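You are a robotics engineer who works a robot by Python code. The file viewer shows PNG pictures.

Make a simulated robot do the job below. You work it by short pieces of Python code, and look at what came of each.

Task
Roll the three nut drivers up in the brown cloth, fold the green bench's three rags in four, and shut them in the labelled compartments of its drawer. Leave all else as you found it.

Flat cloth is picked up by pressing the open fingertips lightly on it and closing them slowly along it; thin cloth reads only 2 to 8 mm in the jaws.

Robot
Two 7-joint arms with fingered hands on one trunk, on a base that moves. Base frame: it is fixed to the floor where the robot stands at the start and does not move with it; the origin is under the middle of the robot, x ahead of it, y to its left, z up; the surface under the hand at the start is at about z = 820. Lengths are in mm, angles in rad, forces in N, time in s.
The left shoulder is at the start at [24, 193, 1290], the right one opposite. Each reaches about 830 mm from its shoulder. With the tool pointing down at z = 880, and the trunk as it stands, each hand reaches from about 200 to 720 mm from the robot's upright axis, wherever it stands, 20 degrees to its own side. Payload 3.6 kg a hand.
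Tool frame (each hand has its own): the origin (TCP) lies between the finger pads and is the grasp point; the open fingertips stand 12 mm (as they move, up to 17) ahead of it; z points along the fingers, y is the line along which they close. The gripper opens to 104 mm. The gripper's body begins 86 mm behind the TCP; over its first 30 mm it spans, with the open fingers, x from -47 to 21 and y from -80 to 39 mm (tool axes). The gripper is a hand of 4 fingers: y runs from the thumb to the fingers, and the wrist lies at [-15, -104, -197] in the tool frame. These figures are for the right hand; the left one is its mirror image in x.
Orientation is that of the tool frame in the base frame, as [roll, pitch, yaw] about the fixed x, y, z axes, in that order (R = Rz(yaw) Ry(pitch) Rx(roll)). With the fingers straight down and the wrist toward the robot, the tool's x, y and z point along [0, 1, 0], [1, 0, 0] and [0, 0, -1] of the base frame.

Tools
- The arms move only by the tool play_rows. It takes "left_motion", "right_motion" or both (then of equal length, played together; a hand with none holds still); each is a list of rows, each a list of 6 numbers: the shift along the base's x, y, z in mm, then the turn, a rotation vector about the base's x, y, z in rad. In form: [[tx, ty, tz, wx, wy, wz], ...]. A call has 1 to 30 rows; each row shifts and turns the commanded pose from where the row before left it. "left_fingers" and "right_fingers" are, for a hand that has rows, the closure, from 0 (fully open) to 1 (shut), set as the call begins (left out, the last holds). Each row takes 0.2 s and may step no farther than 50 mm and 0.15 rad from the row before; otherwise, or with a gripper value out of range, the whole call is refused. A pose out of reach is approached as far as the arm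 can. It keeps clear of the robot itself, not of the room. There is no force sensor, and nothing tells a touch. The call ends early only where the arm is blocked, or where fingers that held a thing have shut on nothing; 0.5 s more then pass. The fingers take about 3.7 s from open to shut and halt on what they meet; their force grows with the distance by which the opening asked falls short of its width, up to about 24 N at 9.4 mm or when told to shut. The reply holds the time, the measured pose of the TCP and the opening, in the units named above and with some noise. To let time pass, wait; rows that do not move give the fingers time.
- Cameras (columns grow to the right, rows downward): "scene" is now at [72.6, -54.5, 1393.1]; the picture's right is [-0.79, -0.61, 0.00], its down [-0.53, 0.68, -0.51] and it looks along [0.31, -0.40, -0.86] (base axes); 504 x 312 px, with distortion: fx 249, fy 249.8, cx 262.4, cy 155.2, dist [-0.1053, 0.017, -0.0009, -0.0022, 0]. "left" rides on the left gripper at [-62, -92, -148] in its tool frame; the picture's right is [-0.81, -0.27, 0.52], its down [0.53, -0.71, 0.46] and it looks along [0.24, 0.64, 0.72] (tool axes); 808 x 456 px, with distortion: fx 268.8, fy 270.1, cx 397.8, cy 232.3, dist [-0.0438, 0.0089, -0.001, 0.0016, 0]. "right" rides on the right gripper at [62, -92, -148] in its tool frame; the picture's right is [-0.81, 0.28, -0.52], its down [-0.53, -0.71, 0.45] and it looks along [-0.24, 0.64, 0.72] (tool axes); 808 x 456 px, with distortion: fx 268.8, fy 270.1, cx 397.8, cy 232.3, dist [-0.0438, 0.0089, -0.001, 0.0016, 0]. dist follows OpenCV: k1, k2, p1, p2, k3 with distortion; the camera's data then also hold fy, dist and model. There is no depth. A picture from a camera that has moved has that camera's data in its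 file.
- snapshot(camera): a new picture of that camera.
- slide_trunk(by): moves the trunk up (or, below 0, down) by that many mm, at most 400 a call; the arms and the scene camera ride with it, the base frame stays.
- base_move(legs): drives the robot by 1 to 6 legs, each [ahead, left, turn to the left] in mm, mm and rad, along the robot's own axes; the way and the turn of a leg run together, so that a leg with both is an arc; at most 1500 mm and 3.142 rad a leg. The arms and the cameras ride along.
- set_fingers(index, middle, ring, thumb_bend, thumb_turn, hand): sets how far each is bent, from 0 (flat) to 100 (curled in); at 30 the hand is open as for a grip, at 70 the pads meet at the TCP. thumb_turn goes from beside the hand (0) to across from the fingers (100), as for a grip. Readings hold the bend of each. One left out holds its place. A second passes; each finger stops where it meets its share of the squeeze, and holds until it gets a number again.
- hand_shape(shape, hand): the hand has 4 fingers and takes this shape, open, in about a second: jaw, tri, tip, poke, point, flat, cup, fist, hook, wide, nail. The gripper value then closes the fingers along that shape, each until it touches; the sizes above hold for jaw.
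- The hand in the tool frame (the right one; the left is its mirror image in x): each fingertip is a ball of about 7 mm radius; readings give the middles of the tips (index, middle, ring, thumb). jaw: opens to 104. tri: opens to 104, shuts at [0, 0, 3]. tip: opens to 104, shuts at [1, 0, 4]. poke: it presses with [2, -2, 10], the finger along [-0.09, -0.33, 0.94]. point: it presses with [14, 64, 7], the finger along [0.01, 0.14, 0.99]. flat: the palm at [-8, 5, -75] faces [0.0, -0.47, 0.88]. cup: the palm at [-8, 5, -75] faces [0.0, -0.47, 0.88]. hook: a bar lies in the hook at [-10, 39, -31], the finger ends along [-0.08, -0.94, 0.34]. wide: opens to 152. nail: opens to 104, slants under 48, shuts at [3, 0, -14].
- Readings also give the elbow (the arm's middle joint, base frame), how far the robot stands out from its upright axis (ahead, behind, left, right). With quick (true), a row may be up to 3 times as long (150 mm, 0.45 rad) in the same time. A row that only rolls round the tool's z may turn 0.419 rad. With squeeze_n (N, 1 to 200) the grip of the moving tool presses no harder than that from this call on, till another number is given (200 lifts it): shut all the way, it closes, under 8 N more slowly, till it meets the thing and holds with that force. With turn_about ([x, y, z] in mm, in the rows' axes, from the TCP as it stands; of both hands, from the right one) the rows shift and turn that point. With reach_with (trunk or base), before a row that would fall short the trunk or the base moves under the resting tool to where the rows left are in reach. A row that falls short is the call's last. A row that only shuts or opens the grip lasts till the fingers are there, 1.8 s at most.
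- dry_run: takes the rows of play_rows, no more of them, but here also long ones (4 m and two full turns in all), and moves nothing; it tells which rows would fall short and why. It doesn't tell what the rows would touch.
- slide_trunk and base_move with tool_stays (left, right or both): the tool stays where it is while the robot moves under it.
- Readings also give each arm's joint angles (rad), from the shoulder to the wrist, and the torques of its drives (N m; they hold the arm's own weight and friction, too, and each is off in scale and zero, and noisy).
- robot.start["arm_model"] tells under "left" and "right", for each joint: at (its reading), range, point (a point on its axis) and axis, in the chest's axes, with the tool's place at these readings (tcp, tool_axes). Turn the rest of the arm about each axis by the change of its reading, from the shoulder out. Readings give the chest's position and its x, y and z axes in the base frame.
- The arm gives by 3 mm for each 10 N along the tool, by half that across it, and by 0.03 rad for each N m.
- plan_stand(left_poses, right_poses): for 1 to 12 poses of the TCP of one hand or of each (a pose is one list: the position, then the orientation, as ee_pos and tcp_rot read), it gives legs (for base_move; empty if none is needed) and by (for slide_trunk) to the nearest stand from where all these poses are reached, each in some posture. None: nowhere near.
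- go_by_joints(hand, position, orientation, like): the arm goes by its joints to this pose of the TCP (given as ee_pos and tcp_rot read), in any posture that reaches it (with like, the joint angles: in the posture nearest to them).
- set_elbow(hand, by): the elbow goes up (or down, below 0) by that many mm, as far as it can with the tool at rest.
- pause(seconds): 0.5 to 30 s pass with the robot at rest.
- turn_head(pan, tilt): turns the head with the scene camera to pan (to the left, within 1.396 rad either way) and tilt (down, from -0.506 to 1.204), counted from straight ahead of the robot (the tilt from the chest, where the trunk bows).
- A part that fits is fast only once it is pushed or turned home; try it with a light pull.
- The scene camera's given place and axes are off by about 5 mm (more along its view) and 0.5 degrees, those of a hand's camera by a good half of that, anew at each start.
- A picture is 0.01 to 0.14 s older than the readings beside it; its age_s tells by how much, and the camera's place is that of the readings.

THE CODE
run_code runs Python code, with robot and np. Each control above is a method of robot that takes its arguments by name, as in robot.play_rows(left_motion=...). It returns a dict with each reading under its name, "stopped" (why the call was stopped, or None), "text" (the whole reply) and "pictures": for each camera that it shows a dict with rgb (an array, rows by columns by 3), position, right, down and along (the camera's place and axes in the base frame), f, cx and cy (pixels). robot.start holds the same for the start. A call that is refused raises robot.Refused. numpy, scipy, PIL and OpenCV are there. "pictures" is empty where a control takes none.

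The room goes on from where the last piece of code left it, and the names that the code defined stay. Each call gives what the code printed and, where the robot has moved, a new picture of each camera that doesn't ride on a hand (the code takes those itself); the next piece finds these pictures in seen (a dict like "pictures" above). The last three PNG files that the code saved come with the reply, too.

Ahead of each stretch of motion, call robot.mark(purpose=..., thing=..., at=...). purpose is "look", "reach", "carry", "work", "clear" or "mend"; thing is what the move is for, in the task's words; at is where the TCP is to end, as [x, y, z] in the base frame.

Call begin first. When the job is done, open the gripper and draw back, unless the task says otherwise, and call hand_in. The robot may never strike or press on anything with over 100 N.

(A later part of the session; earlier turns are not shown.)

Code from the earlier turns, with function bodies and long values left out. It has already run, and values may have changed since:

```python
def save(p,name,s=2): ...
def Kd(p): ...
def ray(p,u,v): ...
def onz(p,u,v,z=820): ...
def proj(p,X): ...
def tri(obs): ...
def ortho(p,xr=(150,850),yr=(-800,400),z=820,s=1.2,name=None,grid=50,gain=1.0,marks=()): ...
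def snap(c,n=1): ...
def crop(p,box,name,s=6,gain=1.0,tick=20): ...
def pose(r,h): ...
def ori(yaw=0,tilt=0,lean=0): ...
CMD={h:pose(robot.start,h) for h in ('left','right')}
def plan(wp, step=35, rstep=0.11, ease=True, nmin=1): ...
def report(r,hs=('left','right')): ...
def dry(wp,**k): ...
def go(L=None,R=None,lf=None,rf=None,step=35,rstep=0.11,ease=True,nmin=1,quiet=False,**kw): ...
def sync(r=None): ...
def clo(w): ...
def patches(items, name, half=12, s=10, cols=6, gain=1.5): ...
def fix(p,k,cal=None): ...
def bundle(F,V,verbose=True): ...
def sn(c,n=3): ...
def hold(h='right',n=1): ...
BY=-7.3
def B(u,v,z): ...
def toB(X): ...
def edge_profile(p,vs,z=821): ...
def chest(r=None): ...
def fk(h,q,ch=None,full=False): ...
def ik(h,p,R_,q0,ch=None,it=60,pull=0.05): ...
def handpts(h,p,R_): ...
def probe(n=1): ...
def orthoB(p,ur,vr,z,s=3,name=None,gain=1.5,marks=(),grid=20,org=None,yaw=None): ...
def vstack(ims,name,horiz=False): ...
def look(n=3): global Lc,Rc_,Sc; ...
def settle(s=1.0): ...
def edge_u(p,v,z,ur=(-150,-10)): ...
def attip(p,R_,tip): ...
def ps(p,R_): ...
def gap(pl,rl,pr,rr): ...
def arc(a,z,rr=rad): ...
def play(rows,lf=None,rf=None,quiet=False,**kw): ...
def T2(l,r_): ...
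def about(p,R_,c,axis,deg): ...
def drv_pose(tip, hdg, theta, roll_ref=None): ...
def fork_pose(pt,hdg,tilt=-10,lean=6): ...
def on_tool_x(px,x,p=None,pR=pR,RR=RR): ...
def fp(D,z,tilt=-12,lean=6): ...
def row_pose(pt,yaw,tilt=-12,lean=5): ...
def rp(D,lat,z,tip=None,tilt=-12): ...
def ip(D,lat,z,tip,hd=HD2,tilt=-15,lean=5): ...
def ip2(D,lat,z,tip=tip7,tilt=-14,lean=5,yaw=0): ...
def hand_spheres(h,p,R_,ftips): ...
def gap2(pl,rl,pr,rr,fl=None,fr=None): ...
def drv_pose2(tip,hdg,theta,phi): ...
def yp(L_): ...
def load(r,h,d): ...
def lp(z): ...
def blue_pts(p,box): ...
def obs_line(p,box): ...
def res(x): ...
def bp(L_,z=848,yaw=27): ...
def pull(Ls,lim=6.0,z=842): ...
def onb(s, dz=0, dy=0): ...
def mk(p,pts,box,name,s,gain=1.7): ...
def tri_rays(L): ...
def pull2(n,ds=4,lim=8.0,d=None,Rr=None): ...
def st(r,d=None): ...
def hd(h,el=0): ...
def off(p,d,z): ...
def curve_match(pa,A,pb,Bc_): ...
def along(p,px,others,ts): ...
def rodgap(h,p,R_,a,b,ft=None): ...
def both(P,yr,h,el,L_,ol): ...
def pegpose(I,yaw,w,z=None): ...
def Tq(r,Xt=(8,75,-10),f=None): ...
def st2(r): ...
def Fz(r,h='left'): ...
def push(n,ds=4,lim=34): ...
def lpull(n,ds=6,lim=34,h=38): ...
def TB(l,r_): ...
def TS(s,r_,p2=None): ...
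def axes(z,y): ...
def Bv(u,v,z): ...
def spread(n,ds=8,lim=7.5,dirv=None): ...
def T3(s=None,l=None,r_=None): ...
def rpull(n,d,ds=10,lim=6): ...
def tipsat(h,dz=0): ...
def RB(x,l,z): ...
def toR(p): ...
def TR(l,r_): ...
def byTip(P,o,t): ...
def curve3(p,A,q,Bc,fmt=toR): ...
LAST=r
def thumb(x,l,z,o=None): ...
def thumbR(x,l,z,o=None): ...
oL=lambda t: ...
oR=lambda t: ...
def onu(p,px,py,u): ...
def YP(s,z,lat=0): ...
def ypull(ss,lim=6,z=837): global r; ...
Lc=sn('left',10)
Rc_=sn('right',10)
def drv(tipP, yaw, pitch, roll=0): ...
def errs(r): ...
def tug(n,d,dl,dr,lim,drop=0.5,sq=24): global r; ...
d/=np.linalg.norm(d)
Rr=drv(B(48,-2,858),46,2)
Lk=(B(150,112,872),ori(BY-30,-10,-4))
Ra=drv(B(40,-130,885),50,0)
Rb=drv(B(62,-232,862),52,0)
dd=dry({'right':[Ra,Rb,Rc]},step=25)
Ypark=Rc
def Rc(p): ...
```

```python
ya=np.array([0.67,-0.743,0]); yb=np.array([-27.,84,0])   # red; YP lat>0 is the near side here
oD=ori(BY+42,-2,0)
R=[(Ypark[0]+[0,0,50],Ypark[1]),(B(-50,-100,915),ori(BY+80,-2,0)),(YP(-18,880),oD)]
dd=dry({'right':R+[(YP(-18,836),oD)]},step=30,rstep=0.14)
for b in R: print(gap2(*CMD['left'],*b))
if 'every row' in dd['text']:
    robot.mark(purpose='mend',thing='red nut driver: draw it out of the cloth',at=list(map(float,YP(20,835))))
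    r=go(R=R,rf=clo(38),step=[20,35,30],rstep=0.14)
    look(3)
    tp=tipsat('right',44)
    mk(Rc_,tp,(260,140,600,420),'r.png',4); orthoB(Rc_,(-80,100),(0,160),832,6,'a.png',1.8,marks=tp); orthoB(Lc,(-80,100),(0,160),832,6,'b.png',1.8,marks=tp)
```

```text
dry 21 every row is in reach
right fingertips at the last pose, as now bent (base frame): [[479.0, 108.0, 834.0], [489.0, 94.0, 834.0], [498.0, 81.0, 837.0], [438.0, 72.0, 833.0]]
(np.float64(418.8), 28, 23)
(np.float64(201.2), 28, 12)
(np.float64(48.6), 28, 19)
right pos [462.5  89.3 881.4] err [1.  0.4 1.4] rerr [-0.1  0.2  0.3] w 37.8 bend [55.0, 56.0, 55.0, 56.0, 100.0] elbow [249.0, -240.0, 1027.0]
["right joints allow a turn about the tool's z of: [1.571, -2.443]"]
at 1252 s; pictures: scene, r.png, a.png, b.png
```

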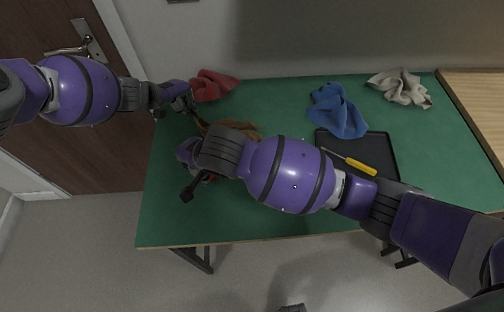

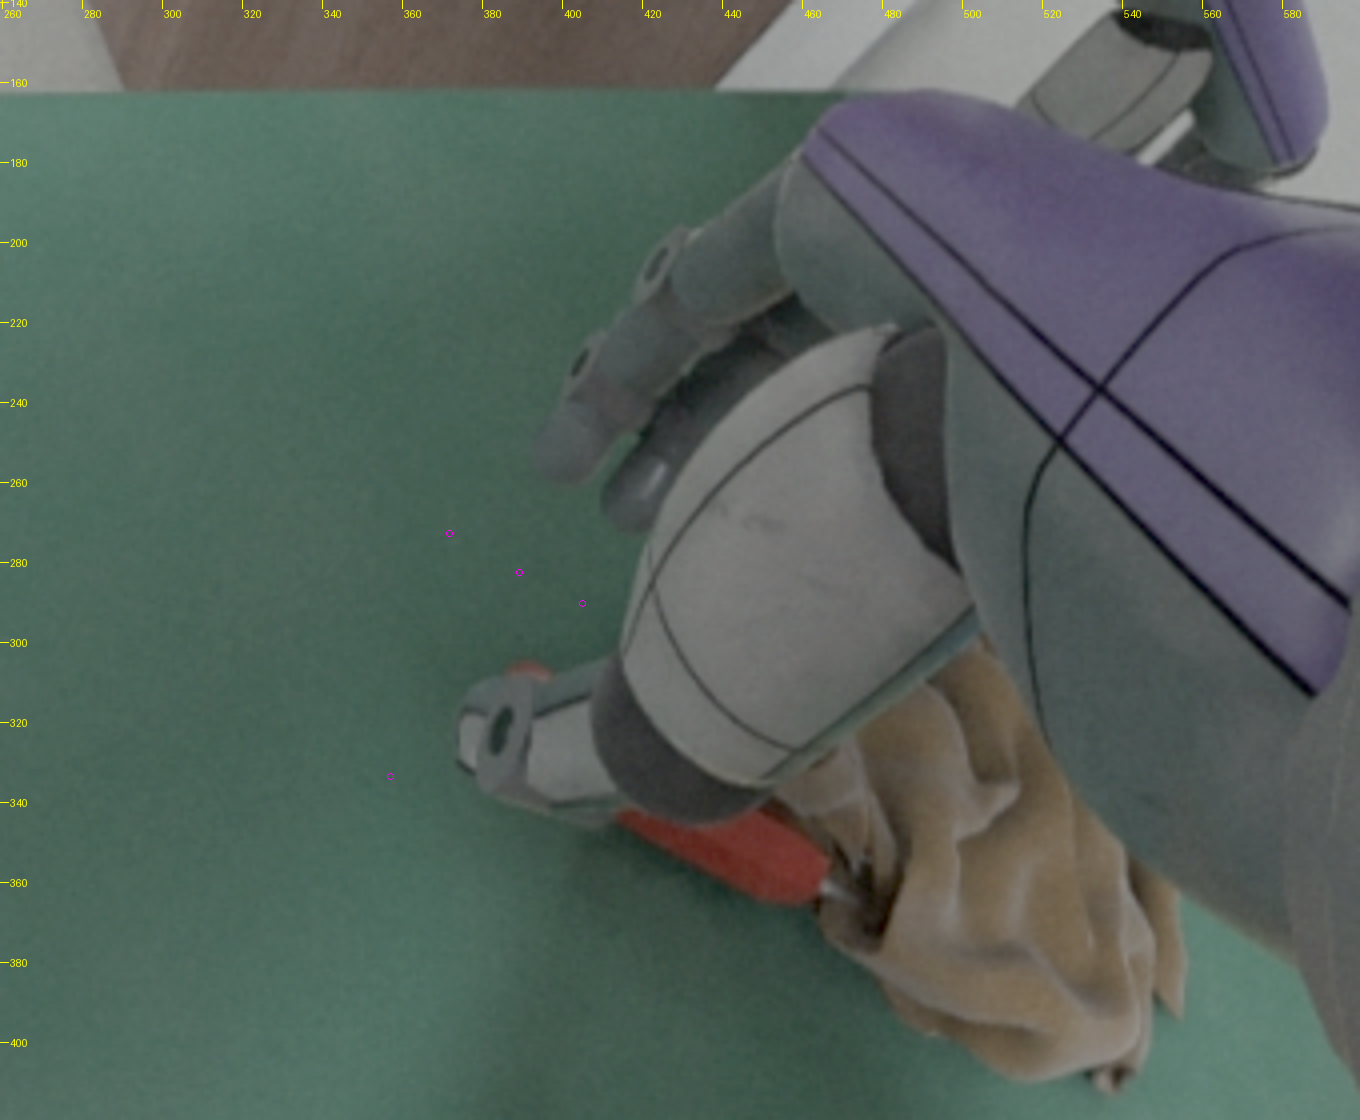

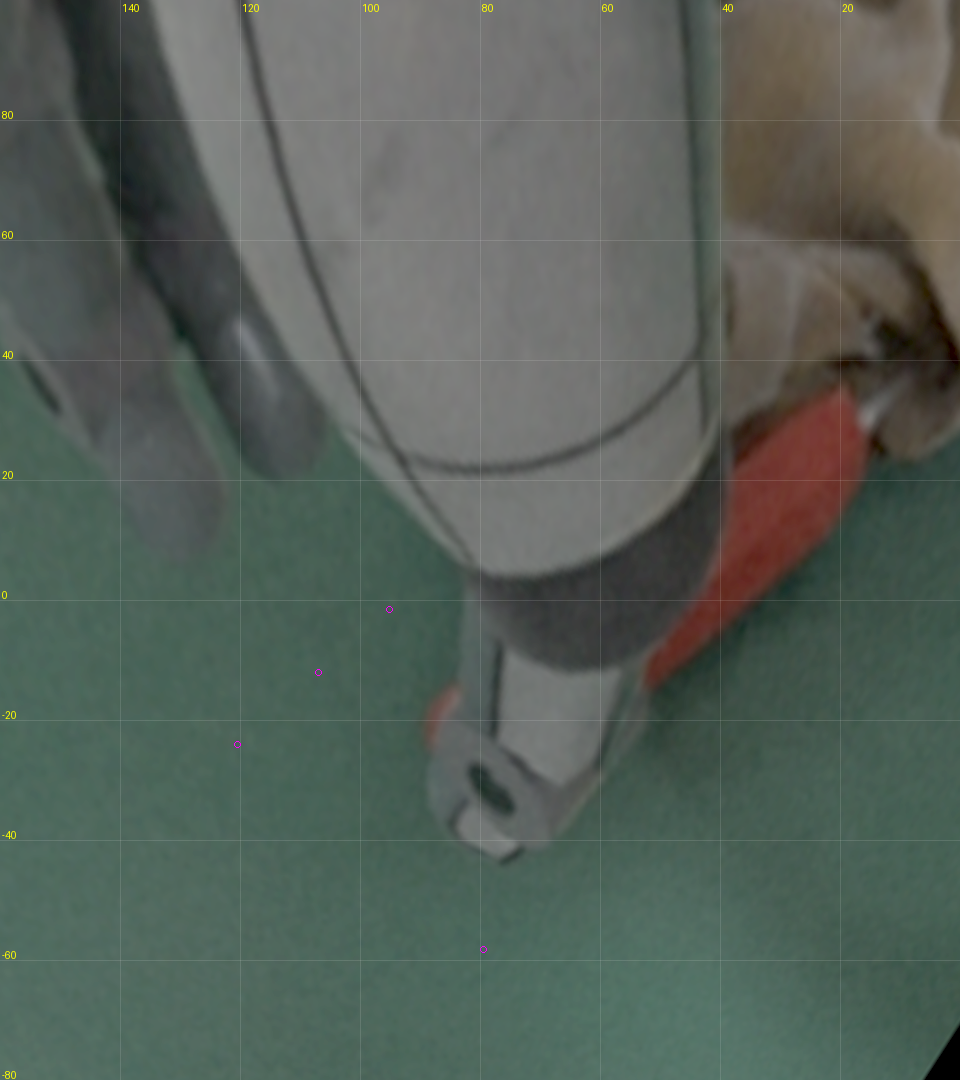

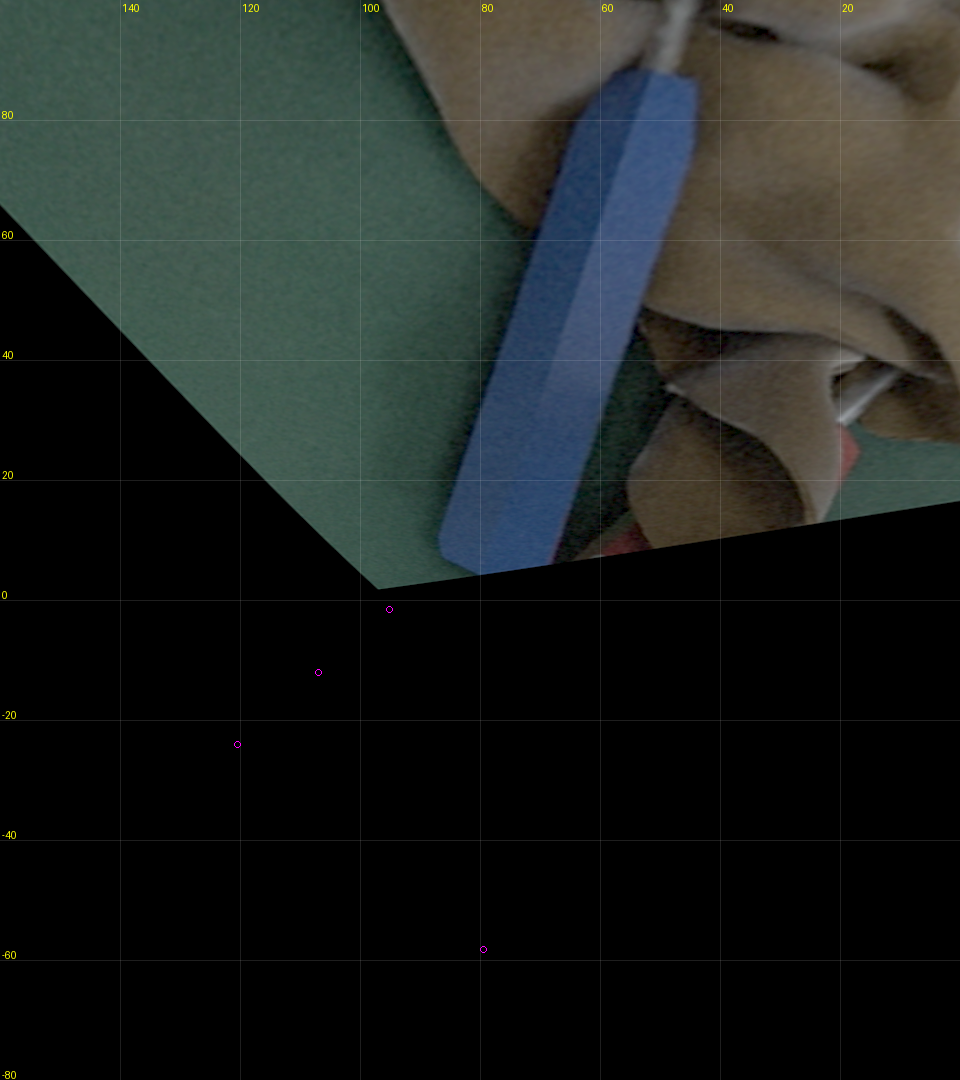

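```python
r=go(R=[(YP(-17,852),oD),(YP(-17,836),oD),(YP(-12,836,42),ori(BY+52,-2,0))],step=[16,9,10])
look(3)
tp=tipsat('right')
mk(Rc_,tp,(260,140,600,420),'r.png',4); orthoB(Rc_,(-100,80),(-20,140),832,6,'a.png',1.8,marks=tp); orthoB(Sc,(-100,80),(-20,140),832,6,'b.png',1.8,marks=tp)
```

```text
right pos [431.4  60.8 837.6] err [1.  0.7 1.6] rerr [-0.1 -0.3  0. ] w 38.1 bend [55.0, 56.0, 55.0, 56.0, 100.0] elbow [229.0, -285.0, 1028.0]
["right joints allow a turn about the tool's z of: [1.571, -2.443]"]
at 1255 s; pictures: scene, r.png, a.png, b.png
```

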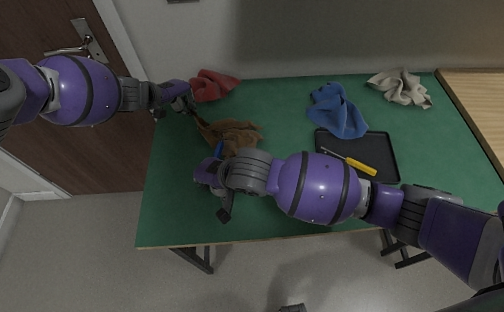

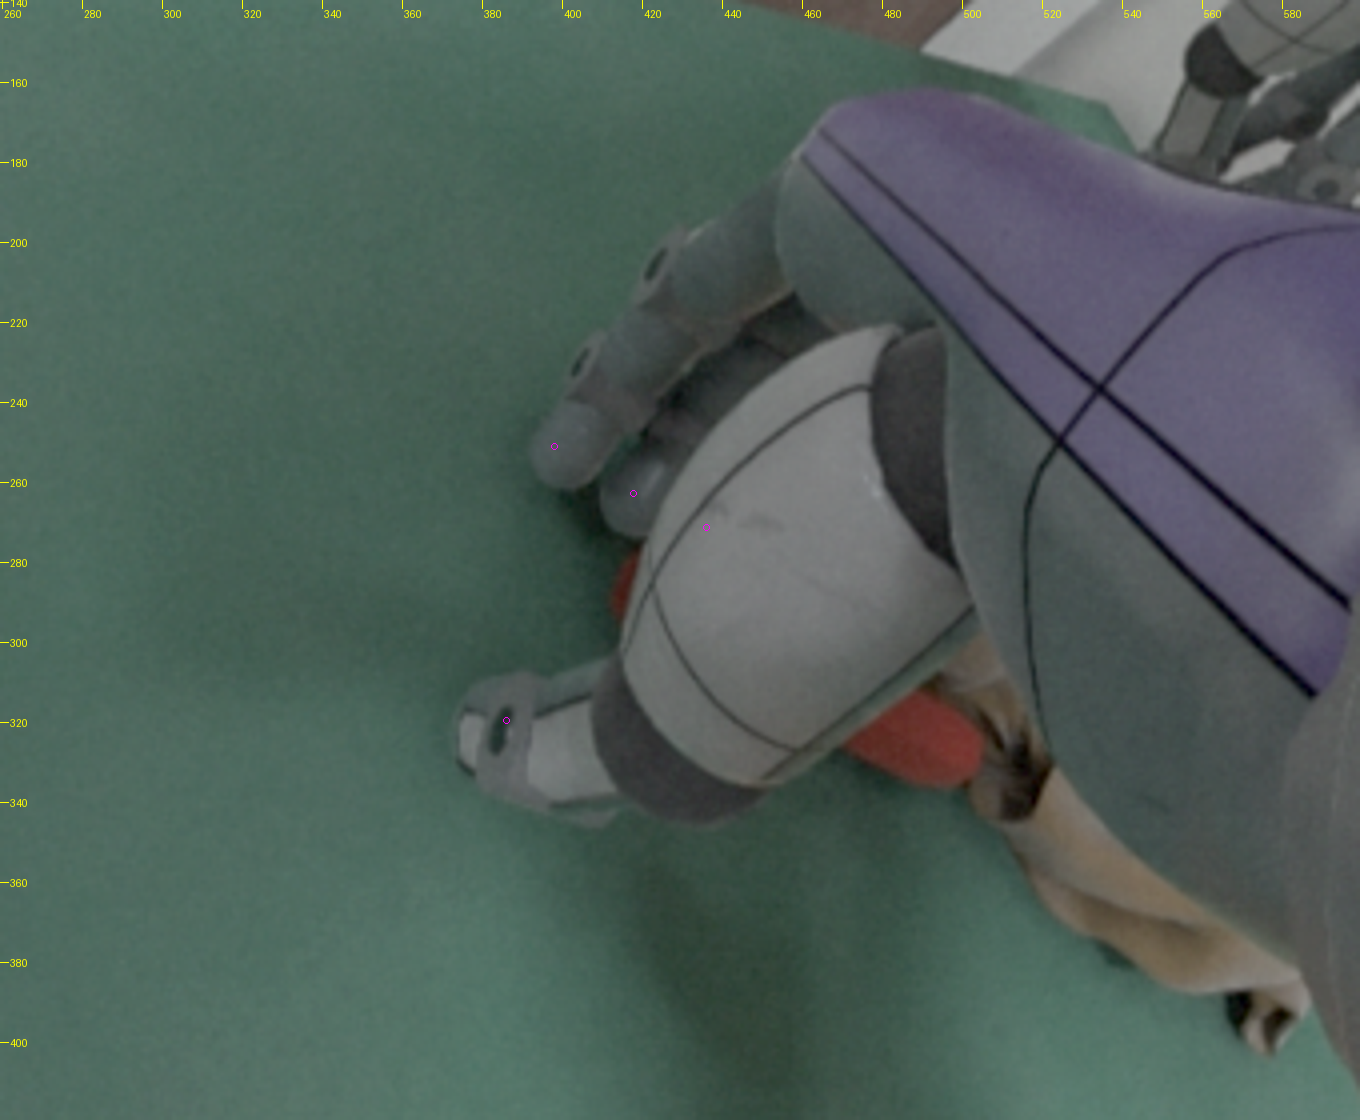

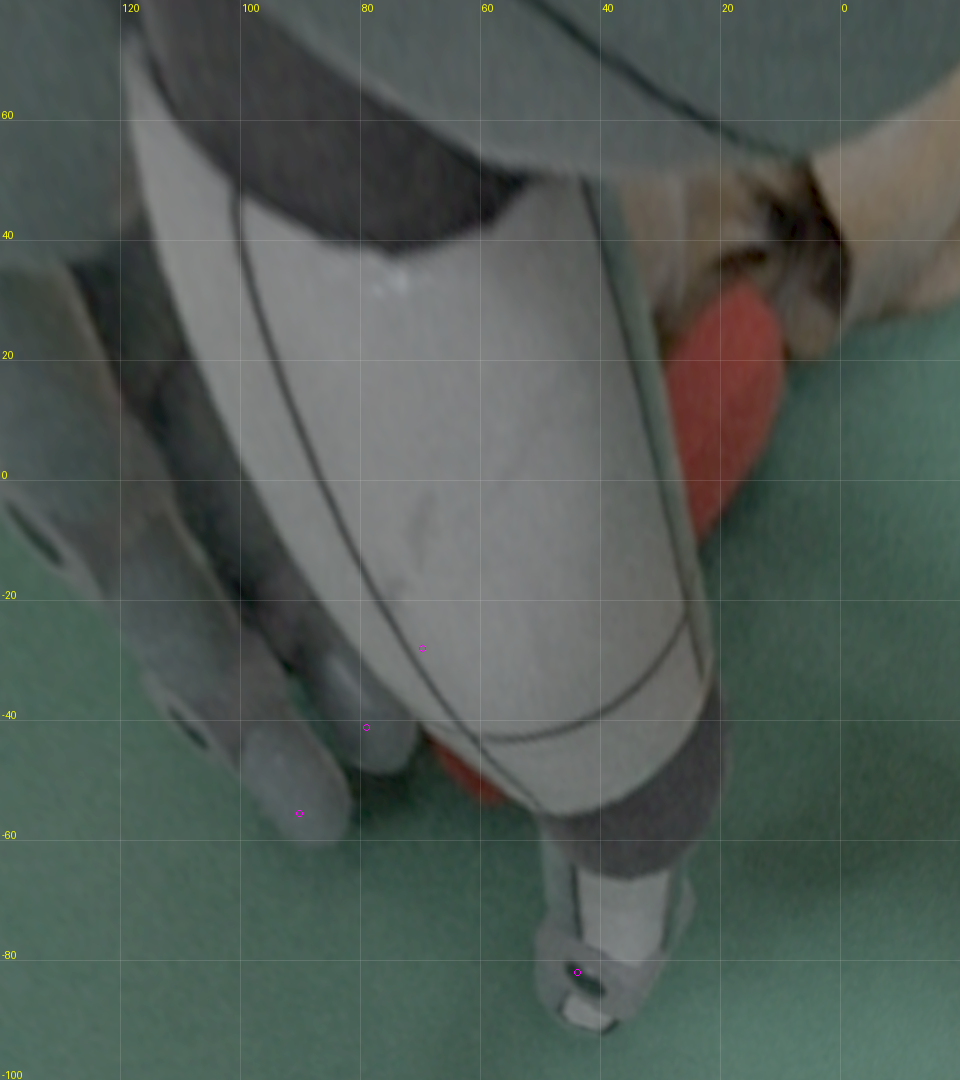

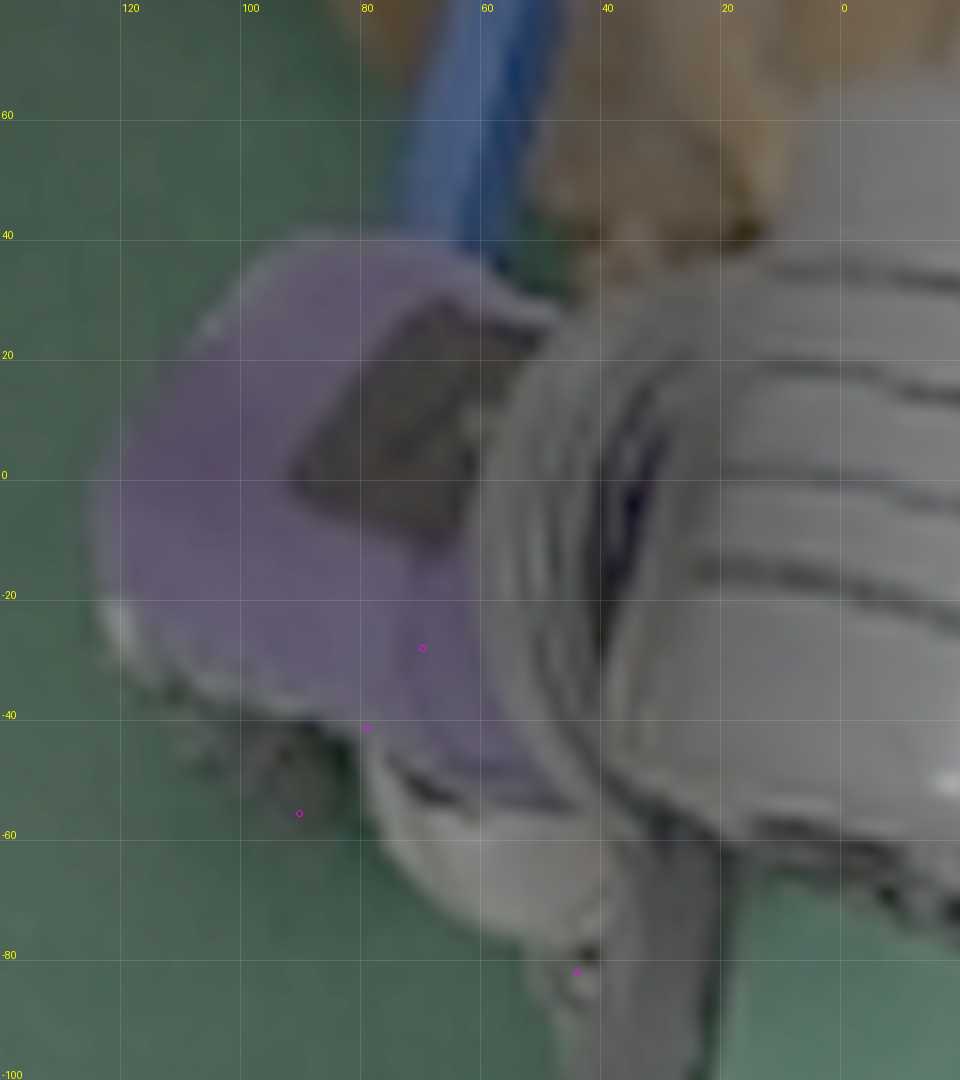

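```python
ya=np.array([np.cos(np.radians(-30.5)),np.sin(np.radians(-30.5)),0]); yb=np.array([-48.,59,0])
oD=ori(BY+59.5,-2,0)
r=go(R=[(YP(-8,835,0),oD),(YP(19,833.5,0),oD)],step=10)
r=play(hold('right',1),rf=1.0,squeeze_n=24)
look(3)
crop(Rc_,(300,180,640,456),'r.png',4,1.8); crop(Lc,(380,100,808,456),'l.png',3,1.8)
p0,R0_=pose(LAST,'right'); print(toB(p0))
```

```text
right pos [463.9  40.3 834.8] err [ 1.1 -0.1  1.3] rerr [-0.2 -0.2 -0.1] w 38.1 bend [55.0, 56.0, 55.0, 56.0, 100.0] elbow [253.0, -300.0, 1050.0]
["right joints allow a turn about the tool's z of: [1.92, -2.443]"]
right pos [463.6  40.5 835.2] err [0.8 0.1 1.7] rerr [-0.2 -0.1 -0.1] w 11.2 bend [64.0, 65.0, 67.0, 65.0, 100.0] elbow [253.0, -300.0, 1050.0]
["right joints allow a turn about the tool's z of: [1.92, -2.443]"]
[-30.85016567  49.58192491 835.2       ]
at 1258 s; pictures: scene, r.png, l.png
```

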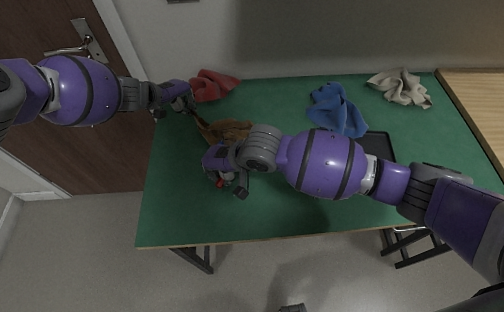

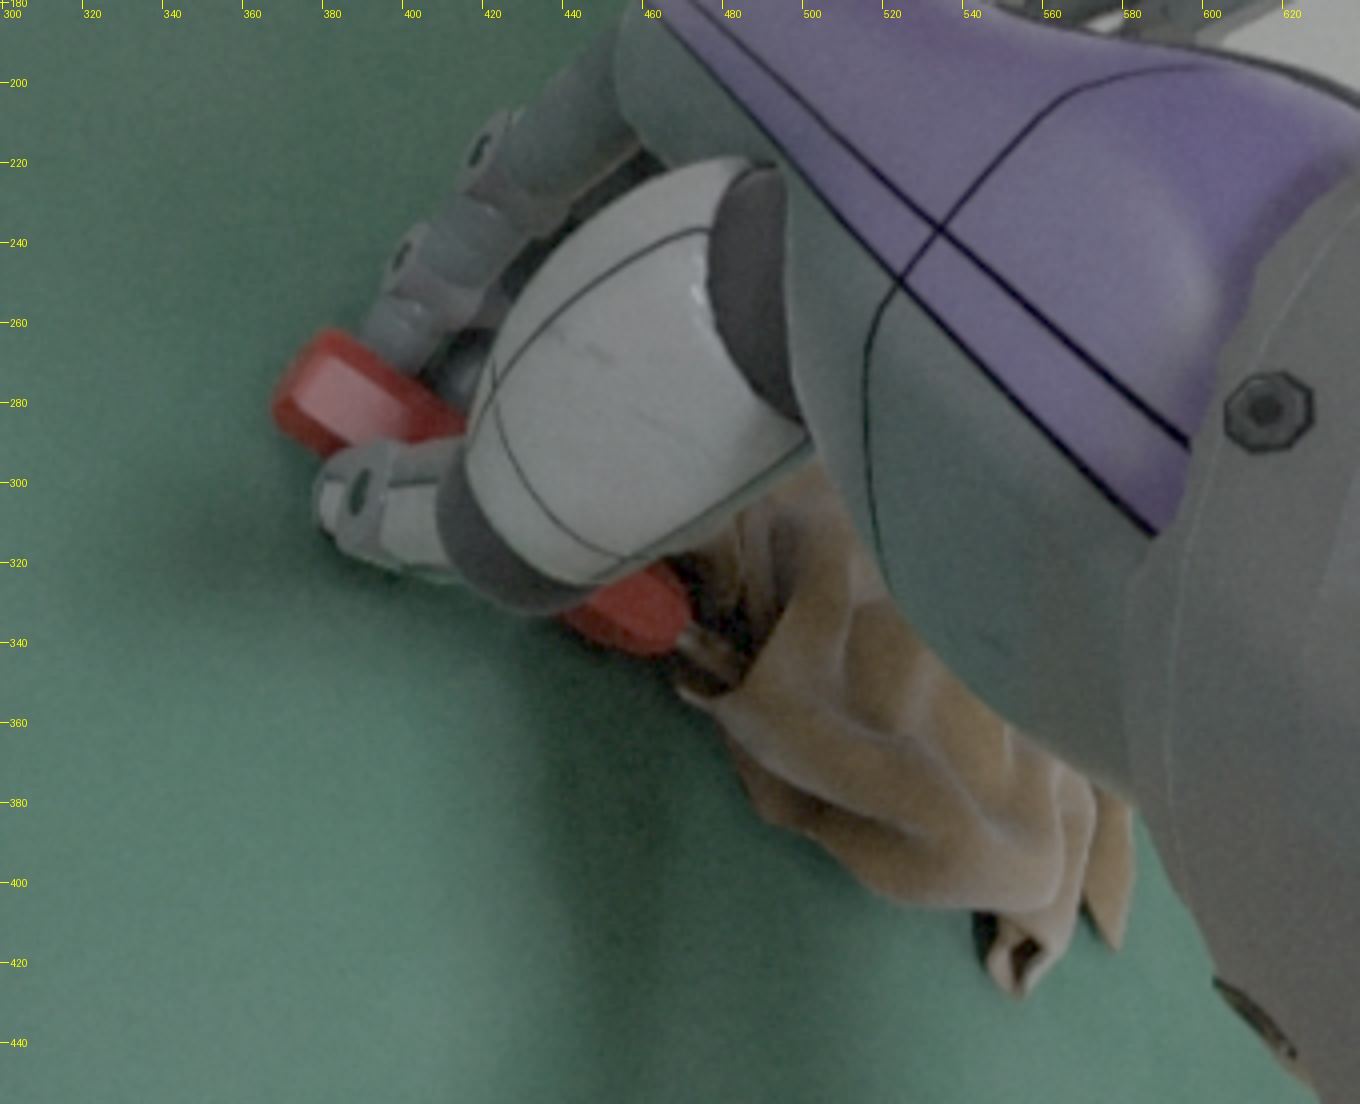

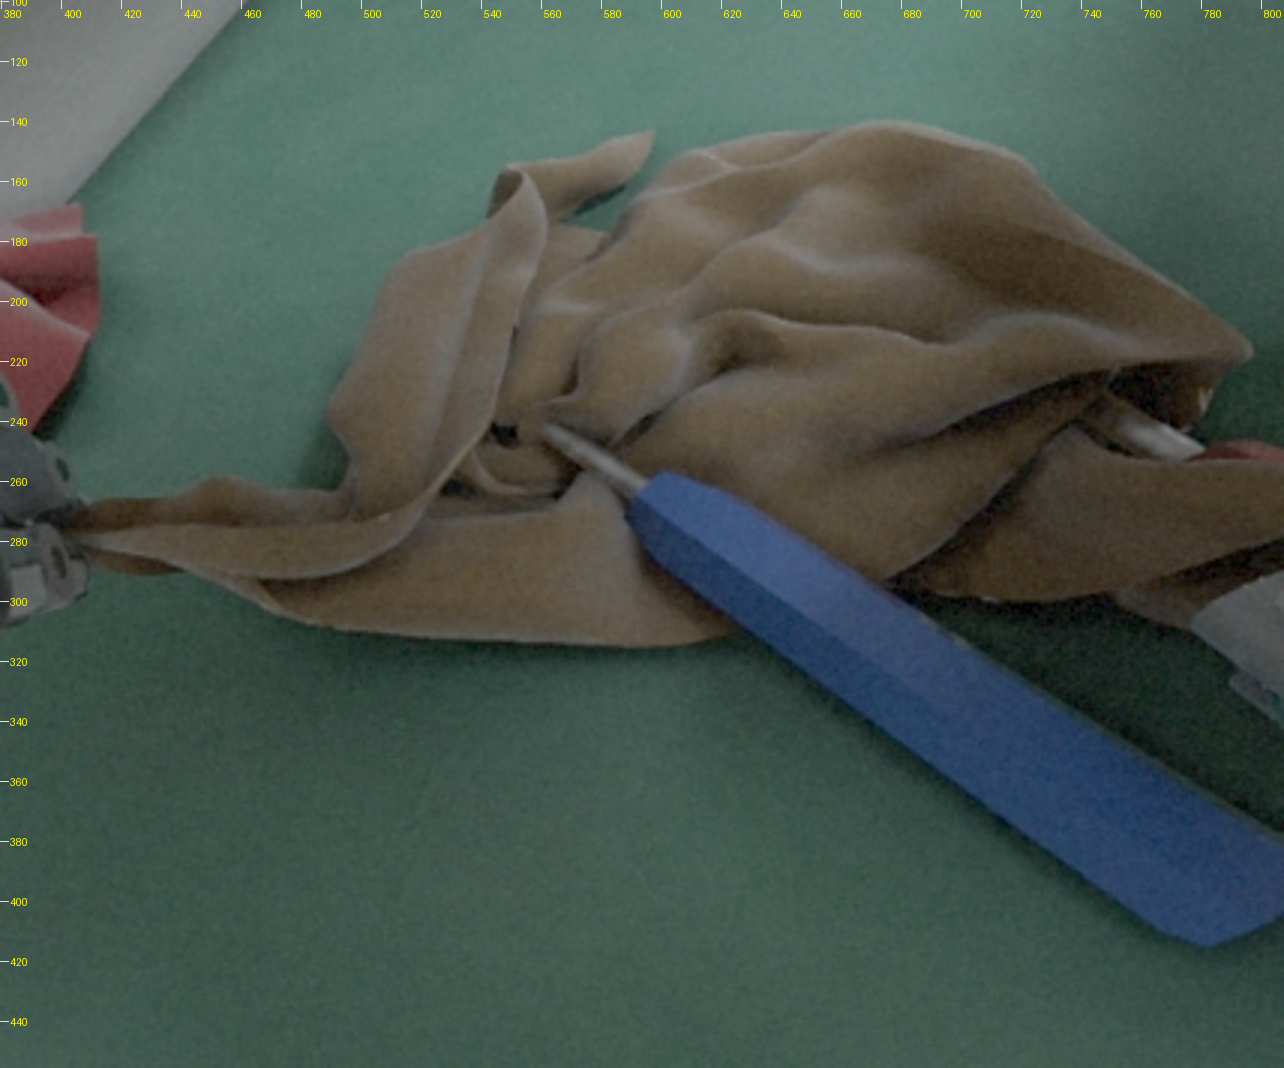

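```python
tipT=np.array([-139.,0,2]); axT=np.array([-1.,0,0])
W=[drv(B(66,-22,848),-5,2),drv(B(45,-12,856),25,2),drv(B(35,-15,860),47,2)]
d=Bv(np.cos(np.radians(47)),np.sin(np.radians(47)),0.03); d/=np.linalg.norm(d)
dd=dry({'right':W+[(W[-1][0]-d*80,W[-1][1])]},step=20); print([toB(p).round() for p,_ in W])
if 'every row' in dd['text']:
    r=go(R=W,step=20)
    tug(11,d,1.5,8,20)
    look(3)
    crop(Rc_,(300,180,700,456),'r.png',3,1.8); crop(Lc,(380,100,808,456),'l.png',3,1.8); crop(Sc,(160,90,330,220),'s.png',7,1.5)
```

```text
dry 19 every row is in reach
right fingertips at the last pose, as now bent (base frame): [[340.0, -164.0, 852.0], [353.0, -155.0, 853.0], [367.0, -145.0, 857.0], [362.0, -184.0, 852.0]]
[array([-72., -10., 845.]), array([-81., -71., 853.]), array([ -60., -117.,  857.])]
right pos [ 414.7 -120.1  858.7] err [0.9 0.7 1.6] rerr [0.1 0.2 0.2] w 9.5 bend [65.0, 65.0, 68.0, 65.0, 100.0] elbow [280.0, -379.0, 1135.0]
["right joints allow a turn about the tool's z of: [3.491, -2.094]"]
0 e 2.5 9.5 [65.0, 65.0, 68.0, 65.0] [68.0, 71.0, 72.0, 70.0] None
1 e 4.6 8.4 [65.0, 65.0, 69.0, 65.0] [68.0, 71.0, 72.0, 70.0] None
2 e 7.8 8.4 [65.0, 65.0, 69.0, 65.0] [68.0, 71.0, 72.0, 70.0] None
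3 e 11.5 8.4 [65.0, 65.0, 68.0, 65.0] [68.0, 71.0, 72.0, 70.0] None
4 e 16.0 8.4 [65.0, 66.0, 68.0, 65.0] [68.0, 71.0, 72.0, 70.0] None
left pos [684.3 108.2 873.2] err [-0.4  0.7 -0.8] rerr [ 0.1 -0.   0. ] w 0.0 bend [68.0, 71.0, 72.0, 70.0, 100.0] elbow [376.0, 276.0, 1229.0]
right pos [ 377.3 -151.4  857. ] err [0.4 0.  1.3] rerr [-0.2  0.1 -0.1] w 0.0 bend [69.0, 71.0, 71.0, 70.0, 100.0] elbow [249.0, -413.0, 1143.0]
STOPPED stopped in row 2 (right hand): the held thing left the tool; the commanded pose is now the measured one
["left joints allow a turn about the tool's z of: [0.349, -1.92]", "right joints allow a turn about the tool's z of: [3.491, -2.793]", 'stopped in row 2 (right hand): the held thing left the tool; the commanded pose is now the measured one']
5 e -0.0 0.0 [69.0, 71.0, 71.0, 70.0] [68.0, 71.0, 72.0, 70.0] stopped in row 2 (right hand): the held thing left the tool; the commanded pose is now the measured one
at 1268 s; pictures: scene, r.png, l.png, s.png
```

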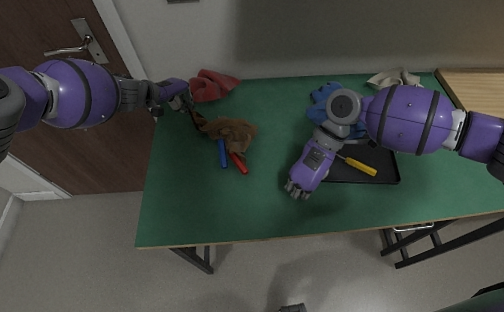

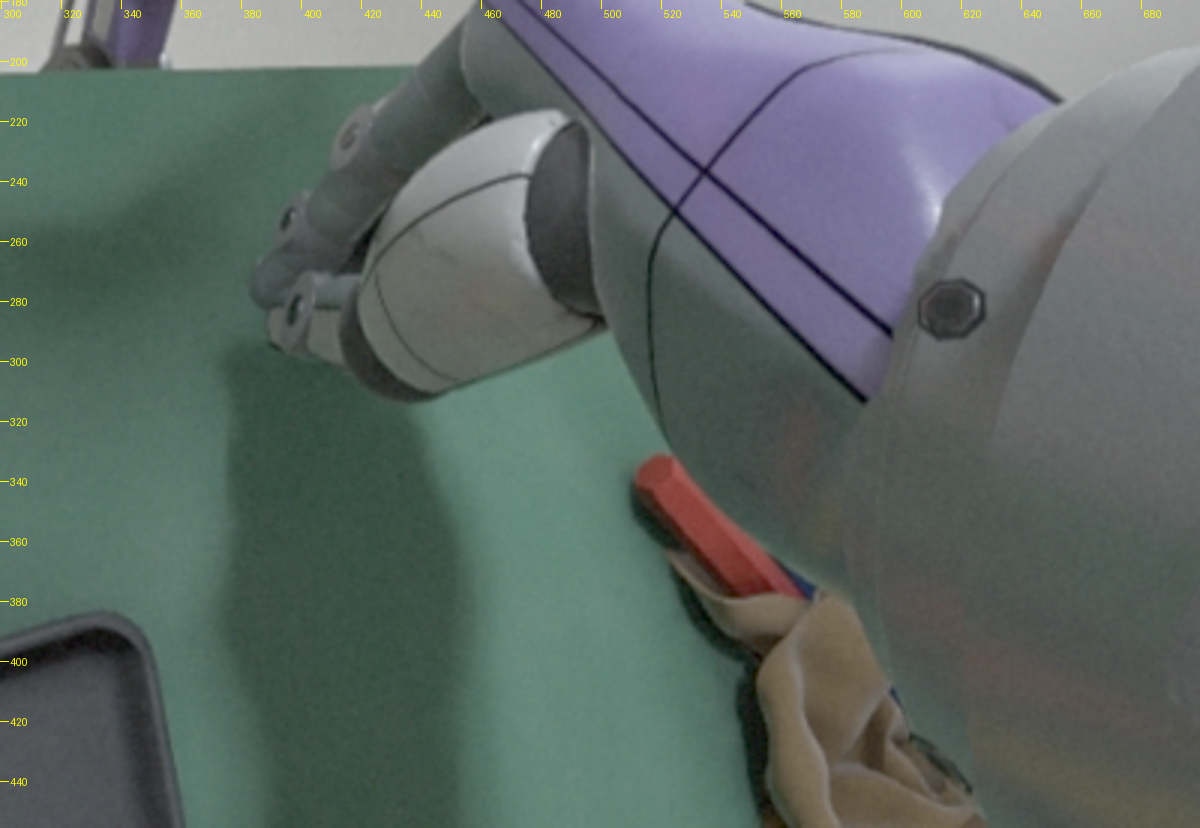

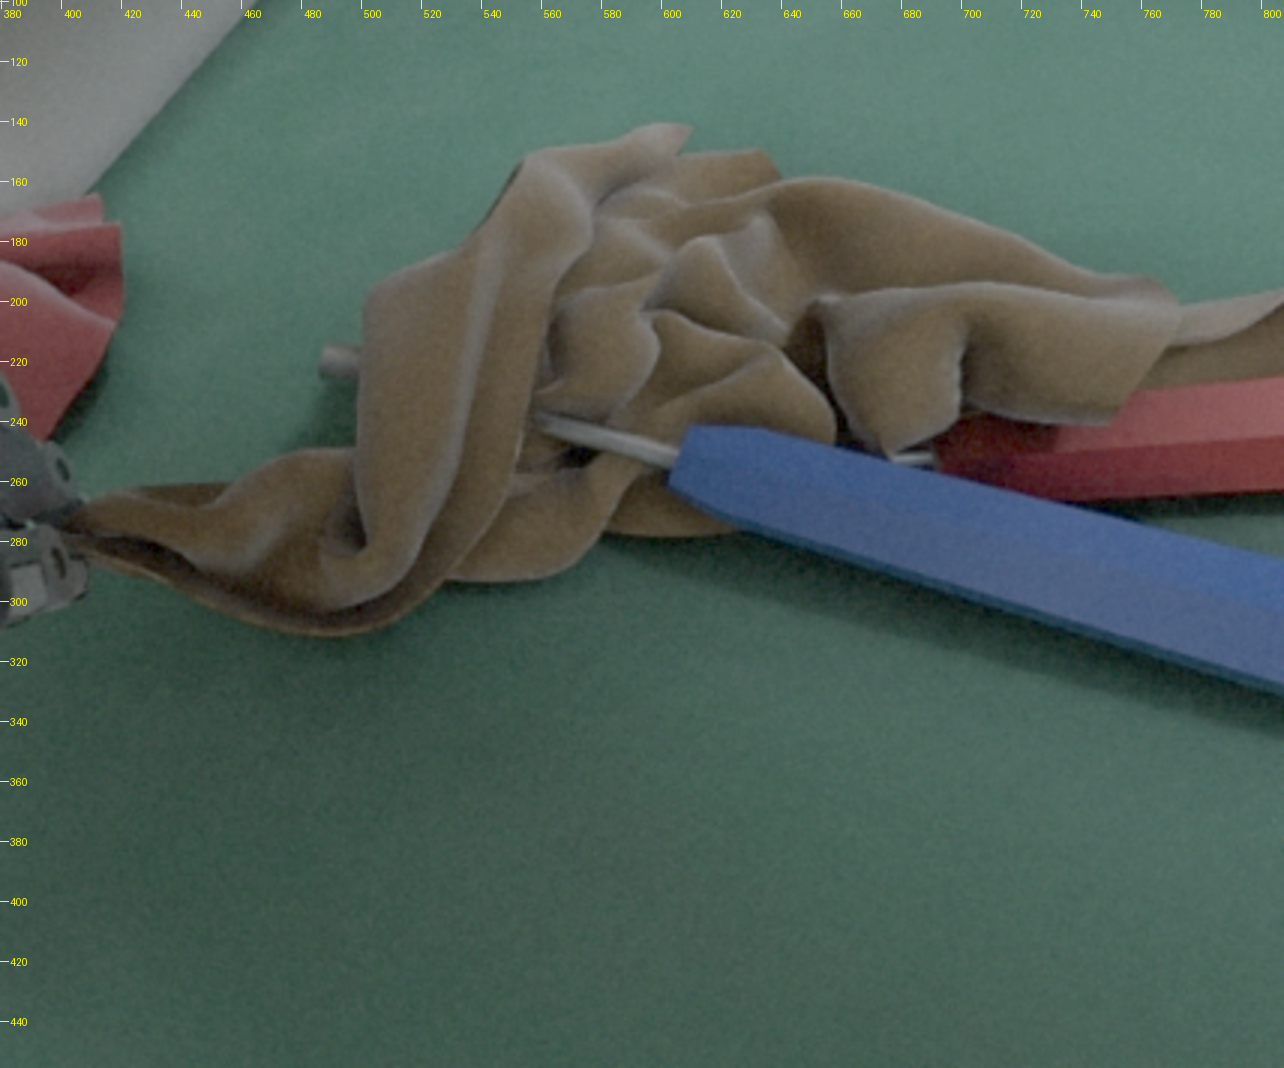

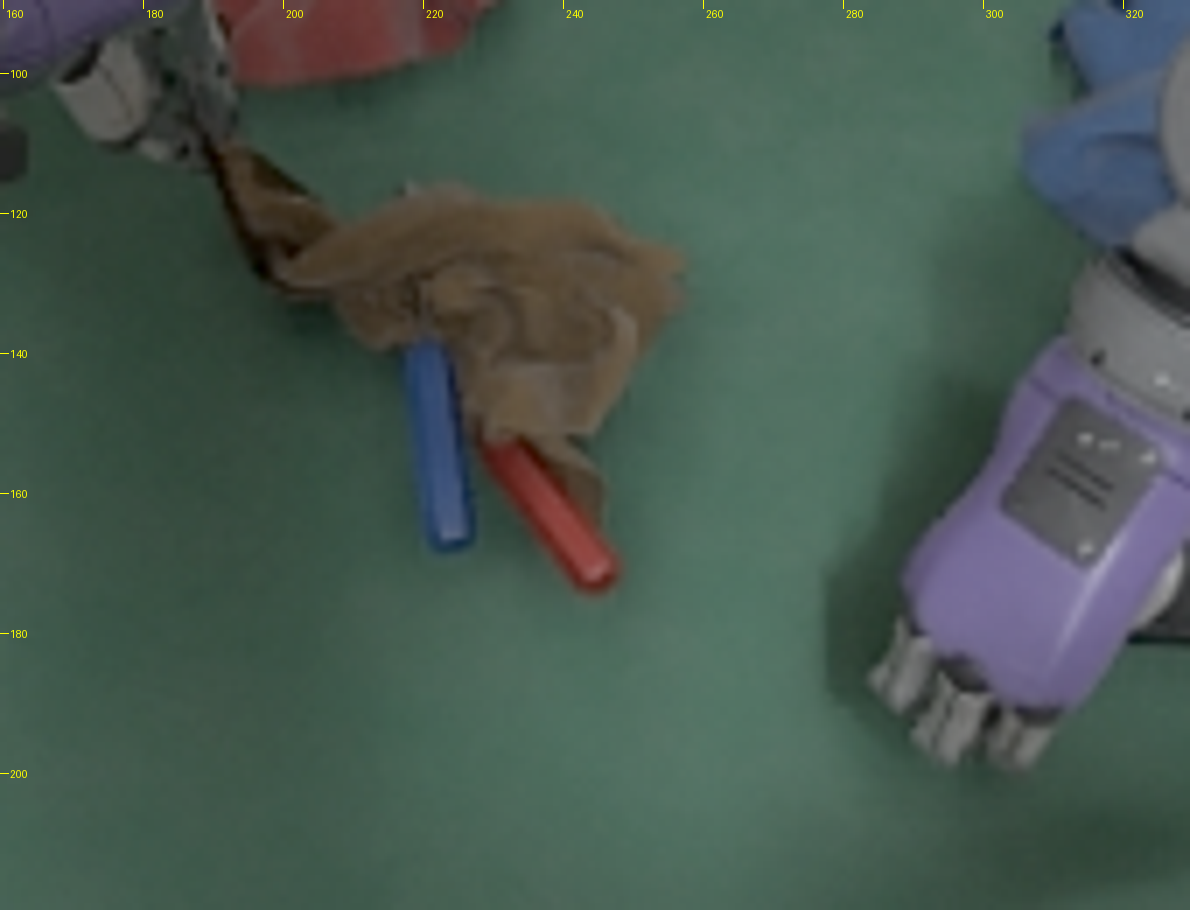

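```python
orthoB(Sc,(-60,180),(-80,140),830,5,'a.png',1.8); orthoB(Rc_,(-60,180),(-80,140),830,5,'b.png',1.8)
print('rbutt',T3((244.3,172),None,(518,338)),'rneck',T3(None,(692,253),None) if 0 else toB(onz(Lc,692,253,830)).round())
```

```text
rbutt (array([-11., -10., 828.]), array([0.3, 0.3]), 249) rneck [ 56.  30. 830.]
at 1268 s; pictures: a.png, b.png
```

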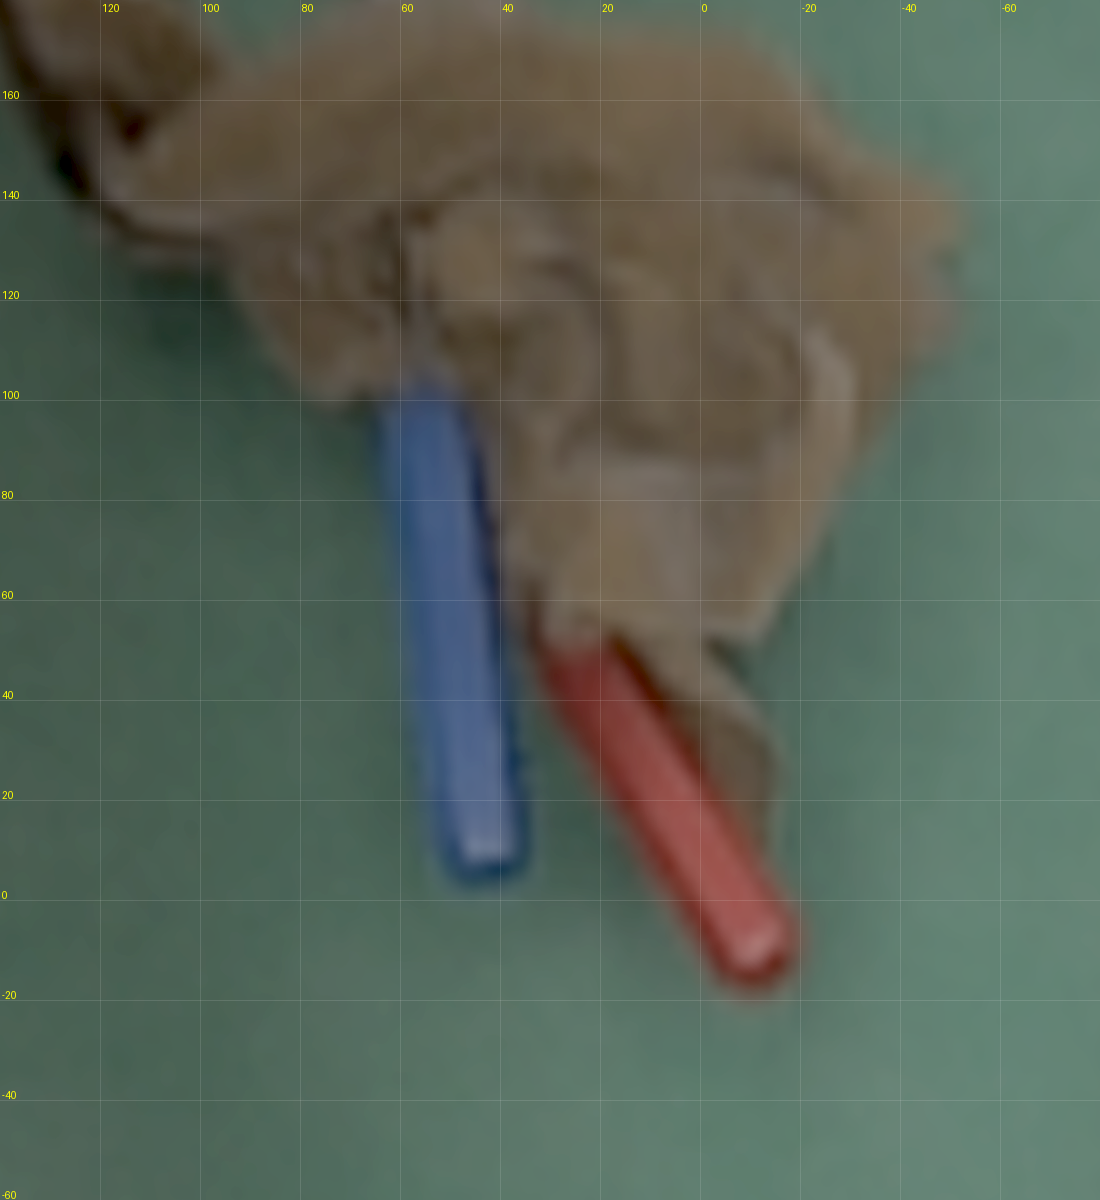

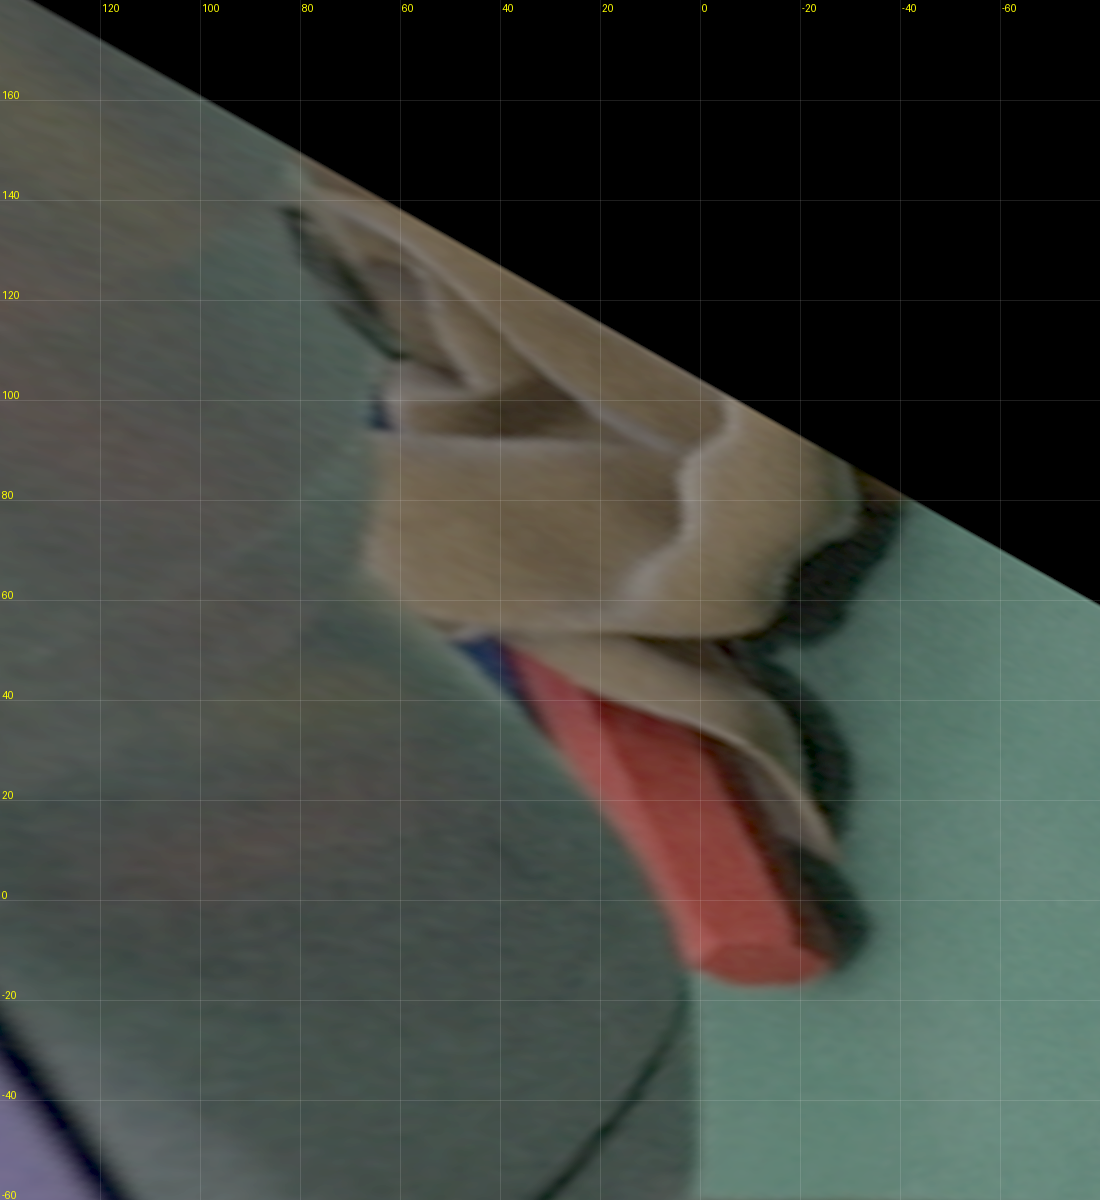

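```python
ya=np.array([np.cos(np.radians(30)),np.sin(np.radians(30)),0]); yb=np.array([-12.,-11,0])
oD=ori(BY+120,-1.5,0)
r=play(hold('right',1),rf=clo(30))
if r['stopped']: r=play(hold('right',1),rf=clo(30))
sync()
R=[(YP(-75,852,10),oD),(YP(-32,833,0),oD)]
r=go(R=R,step=[22,14])
look(3)
tp=[t+YP(20,832)-CMD['right'][0] for t in tipsat('right')]
mk(Rc_,tp,(300,180,640,456),'r.png',4); orthoB(Rc_,(-80,80),(-80,80),830,6,'a.png',1.8,marks=tp+tipsat('right'))
```

```text
right pos [ 377.4 -151.3  857. ] err [0.1 0.1 0. ] rerr [0. 0. 0.] w 31.4 bend [58.0, 59.0, 59.0, 58.0, 100.0] elbow [249.0, -413.0, 1143.0]
["right joints allow a turn about the tool's z of: [3.491, -2.793]"]
right pos [445.  -34.6 833.1] err [-0.1 -0.3  0.1] rerr [ 0.   0.  -0.1] w 31.1 bend [58.0, 58.0, 59.0, 57.0, 100.0] elbow [302.0, -323.0, 1109.0]
["right joints allow a turn about the tool's z of: [3.316, -2.094]"]
at 1274 s; pictures: scene, r.png, a.png
```

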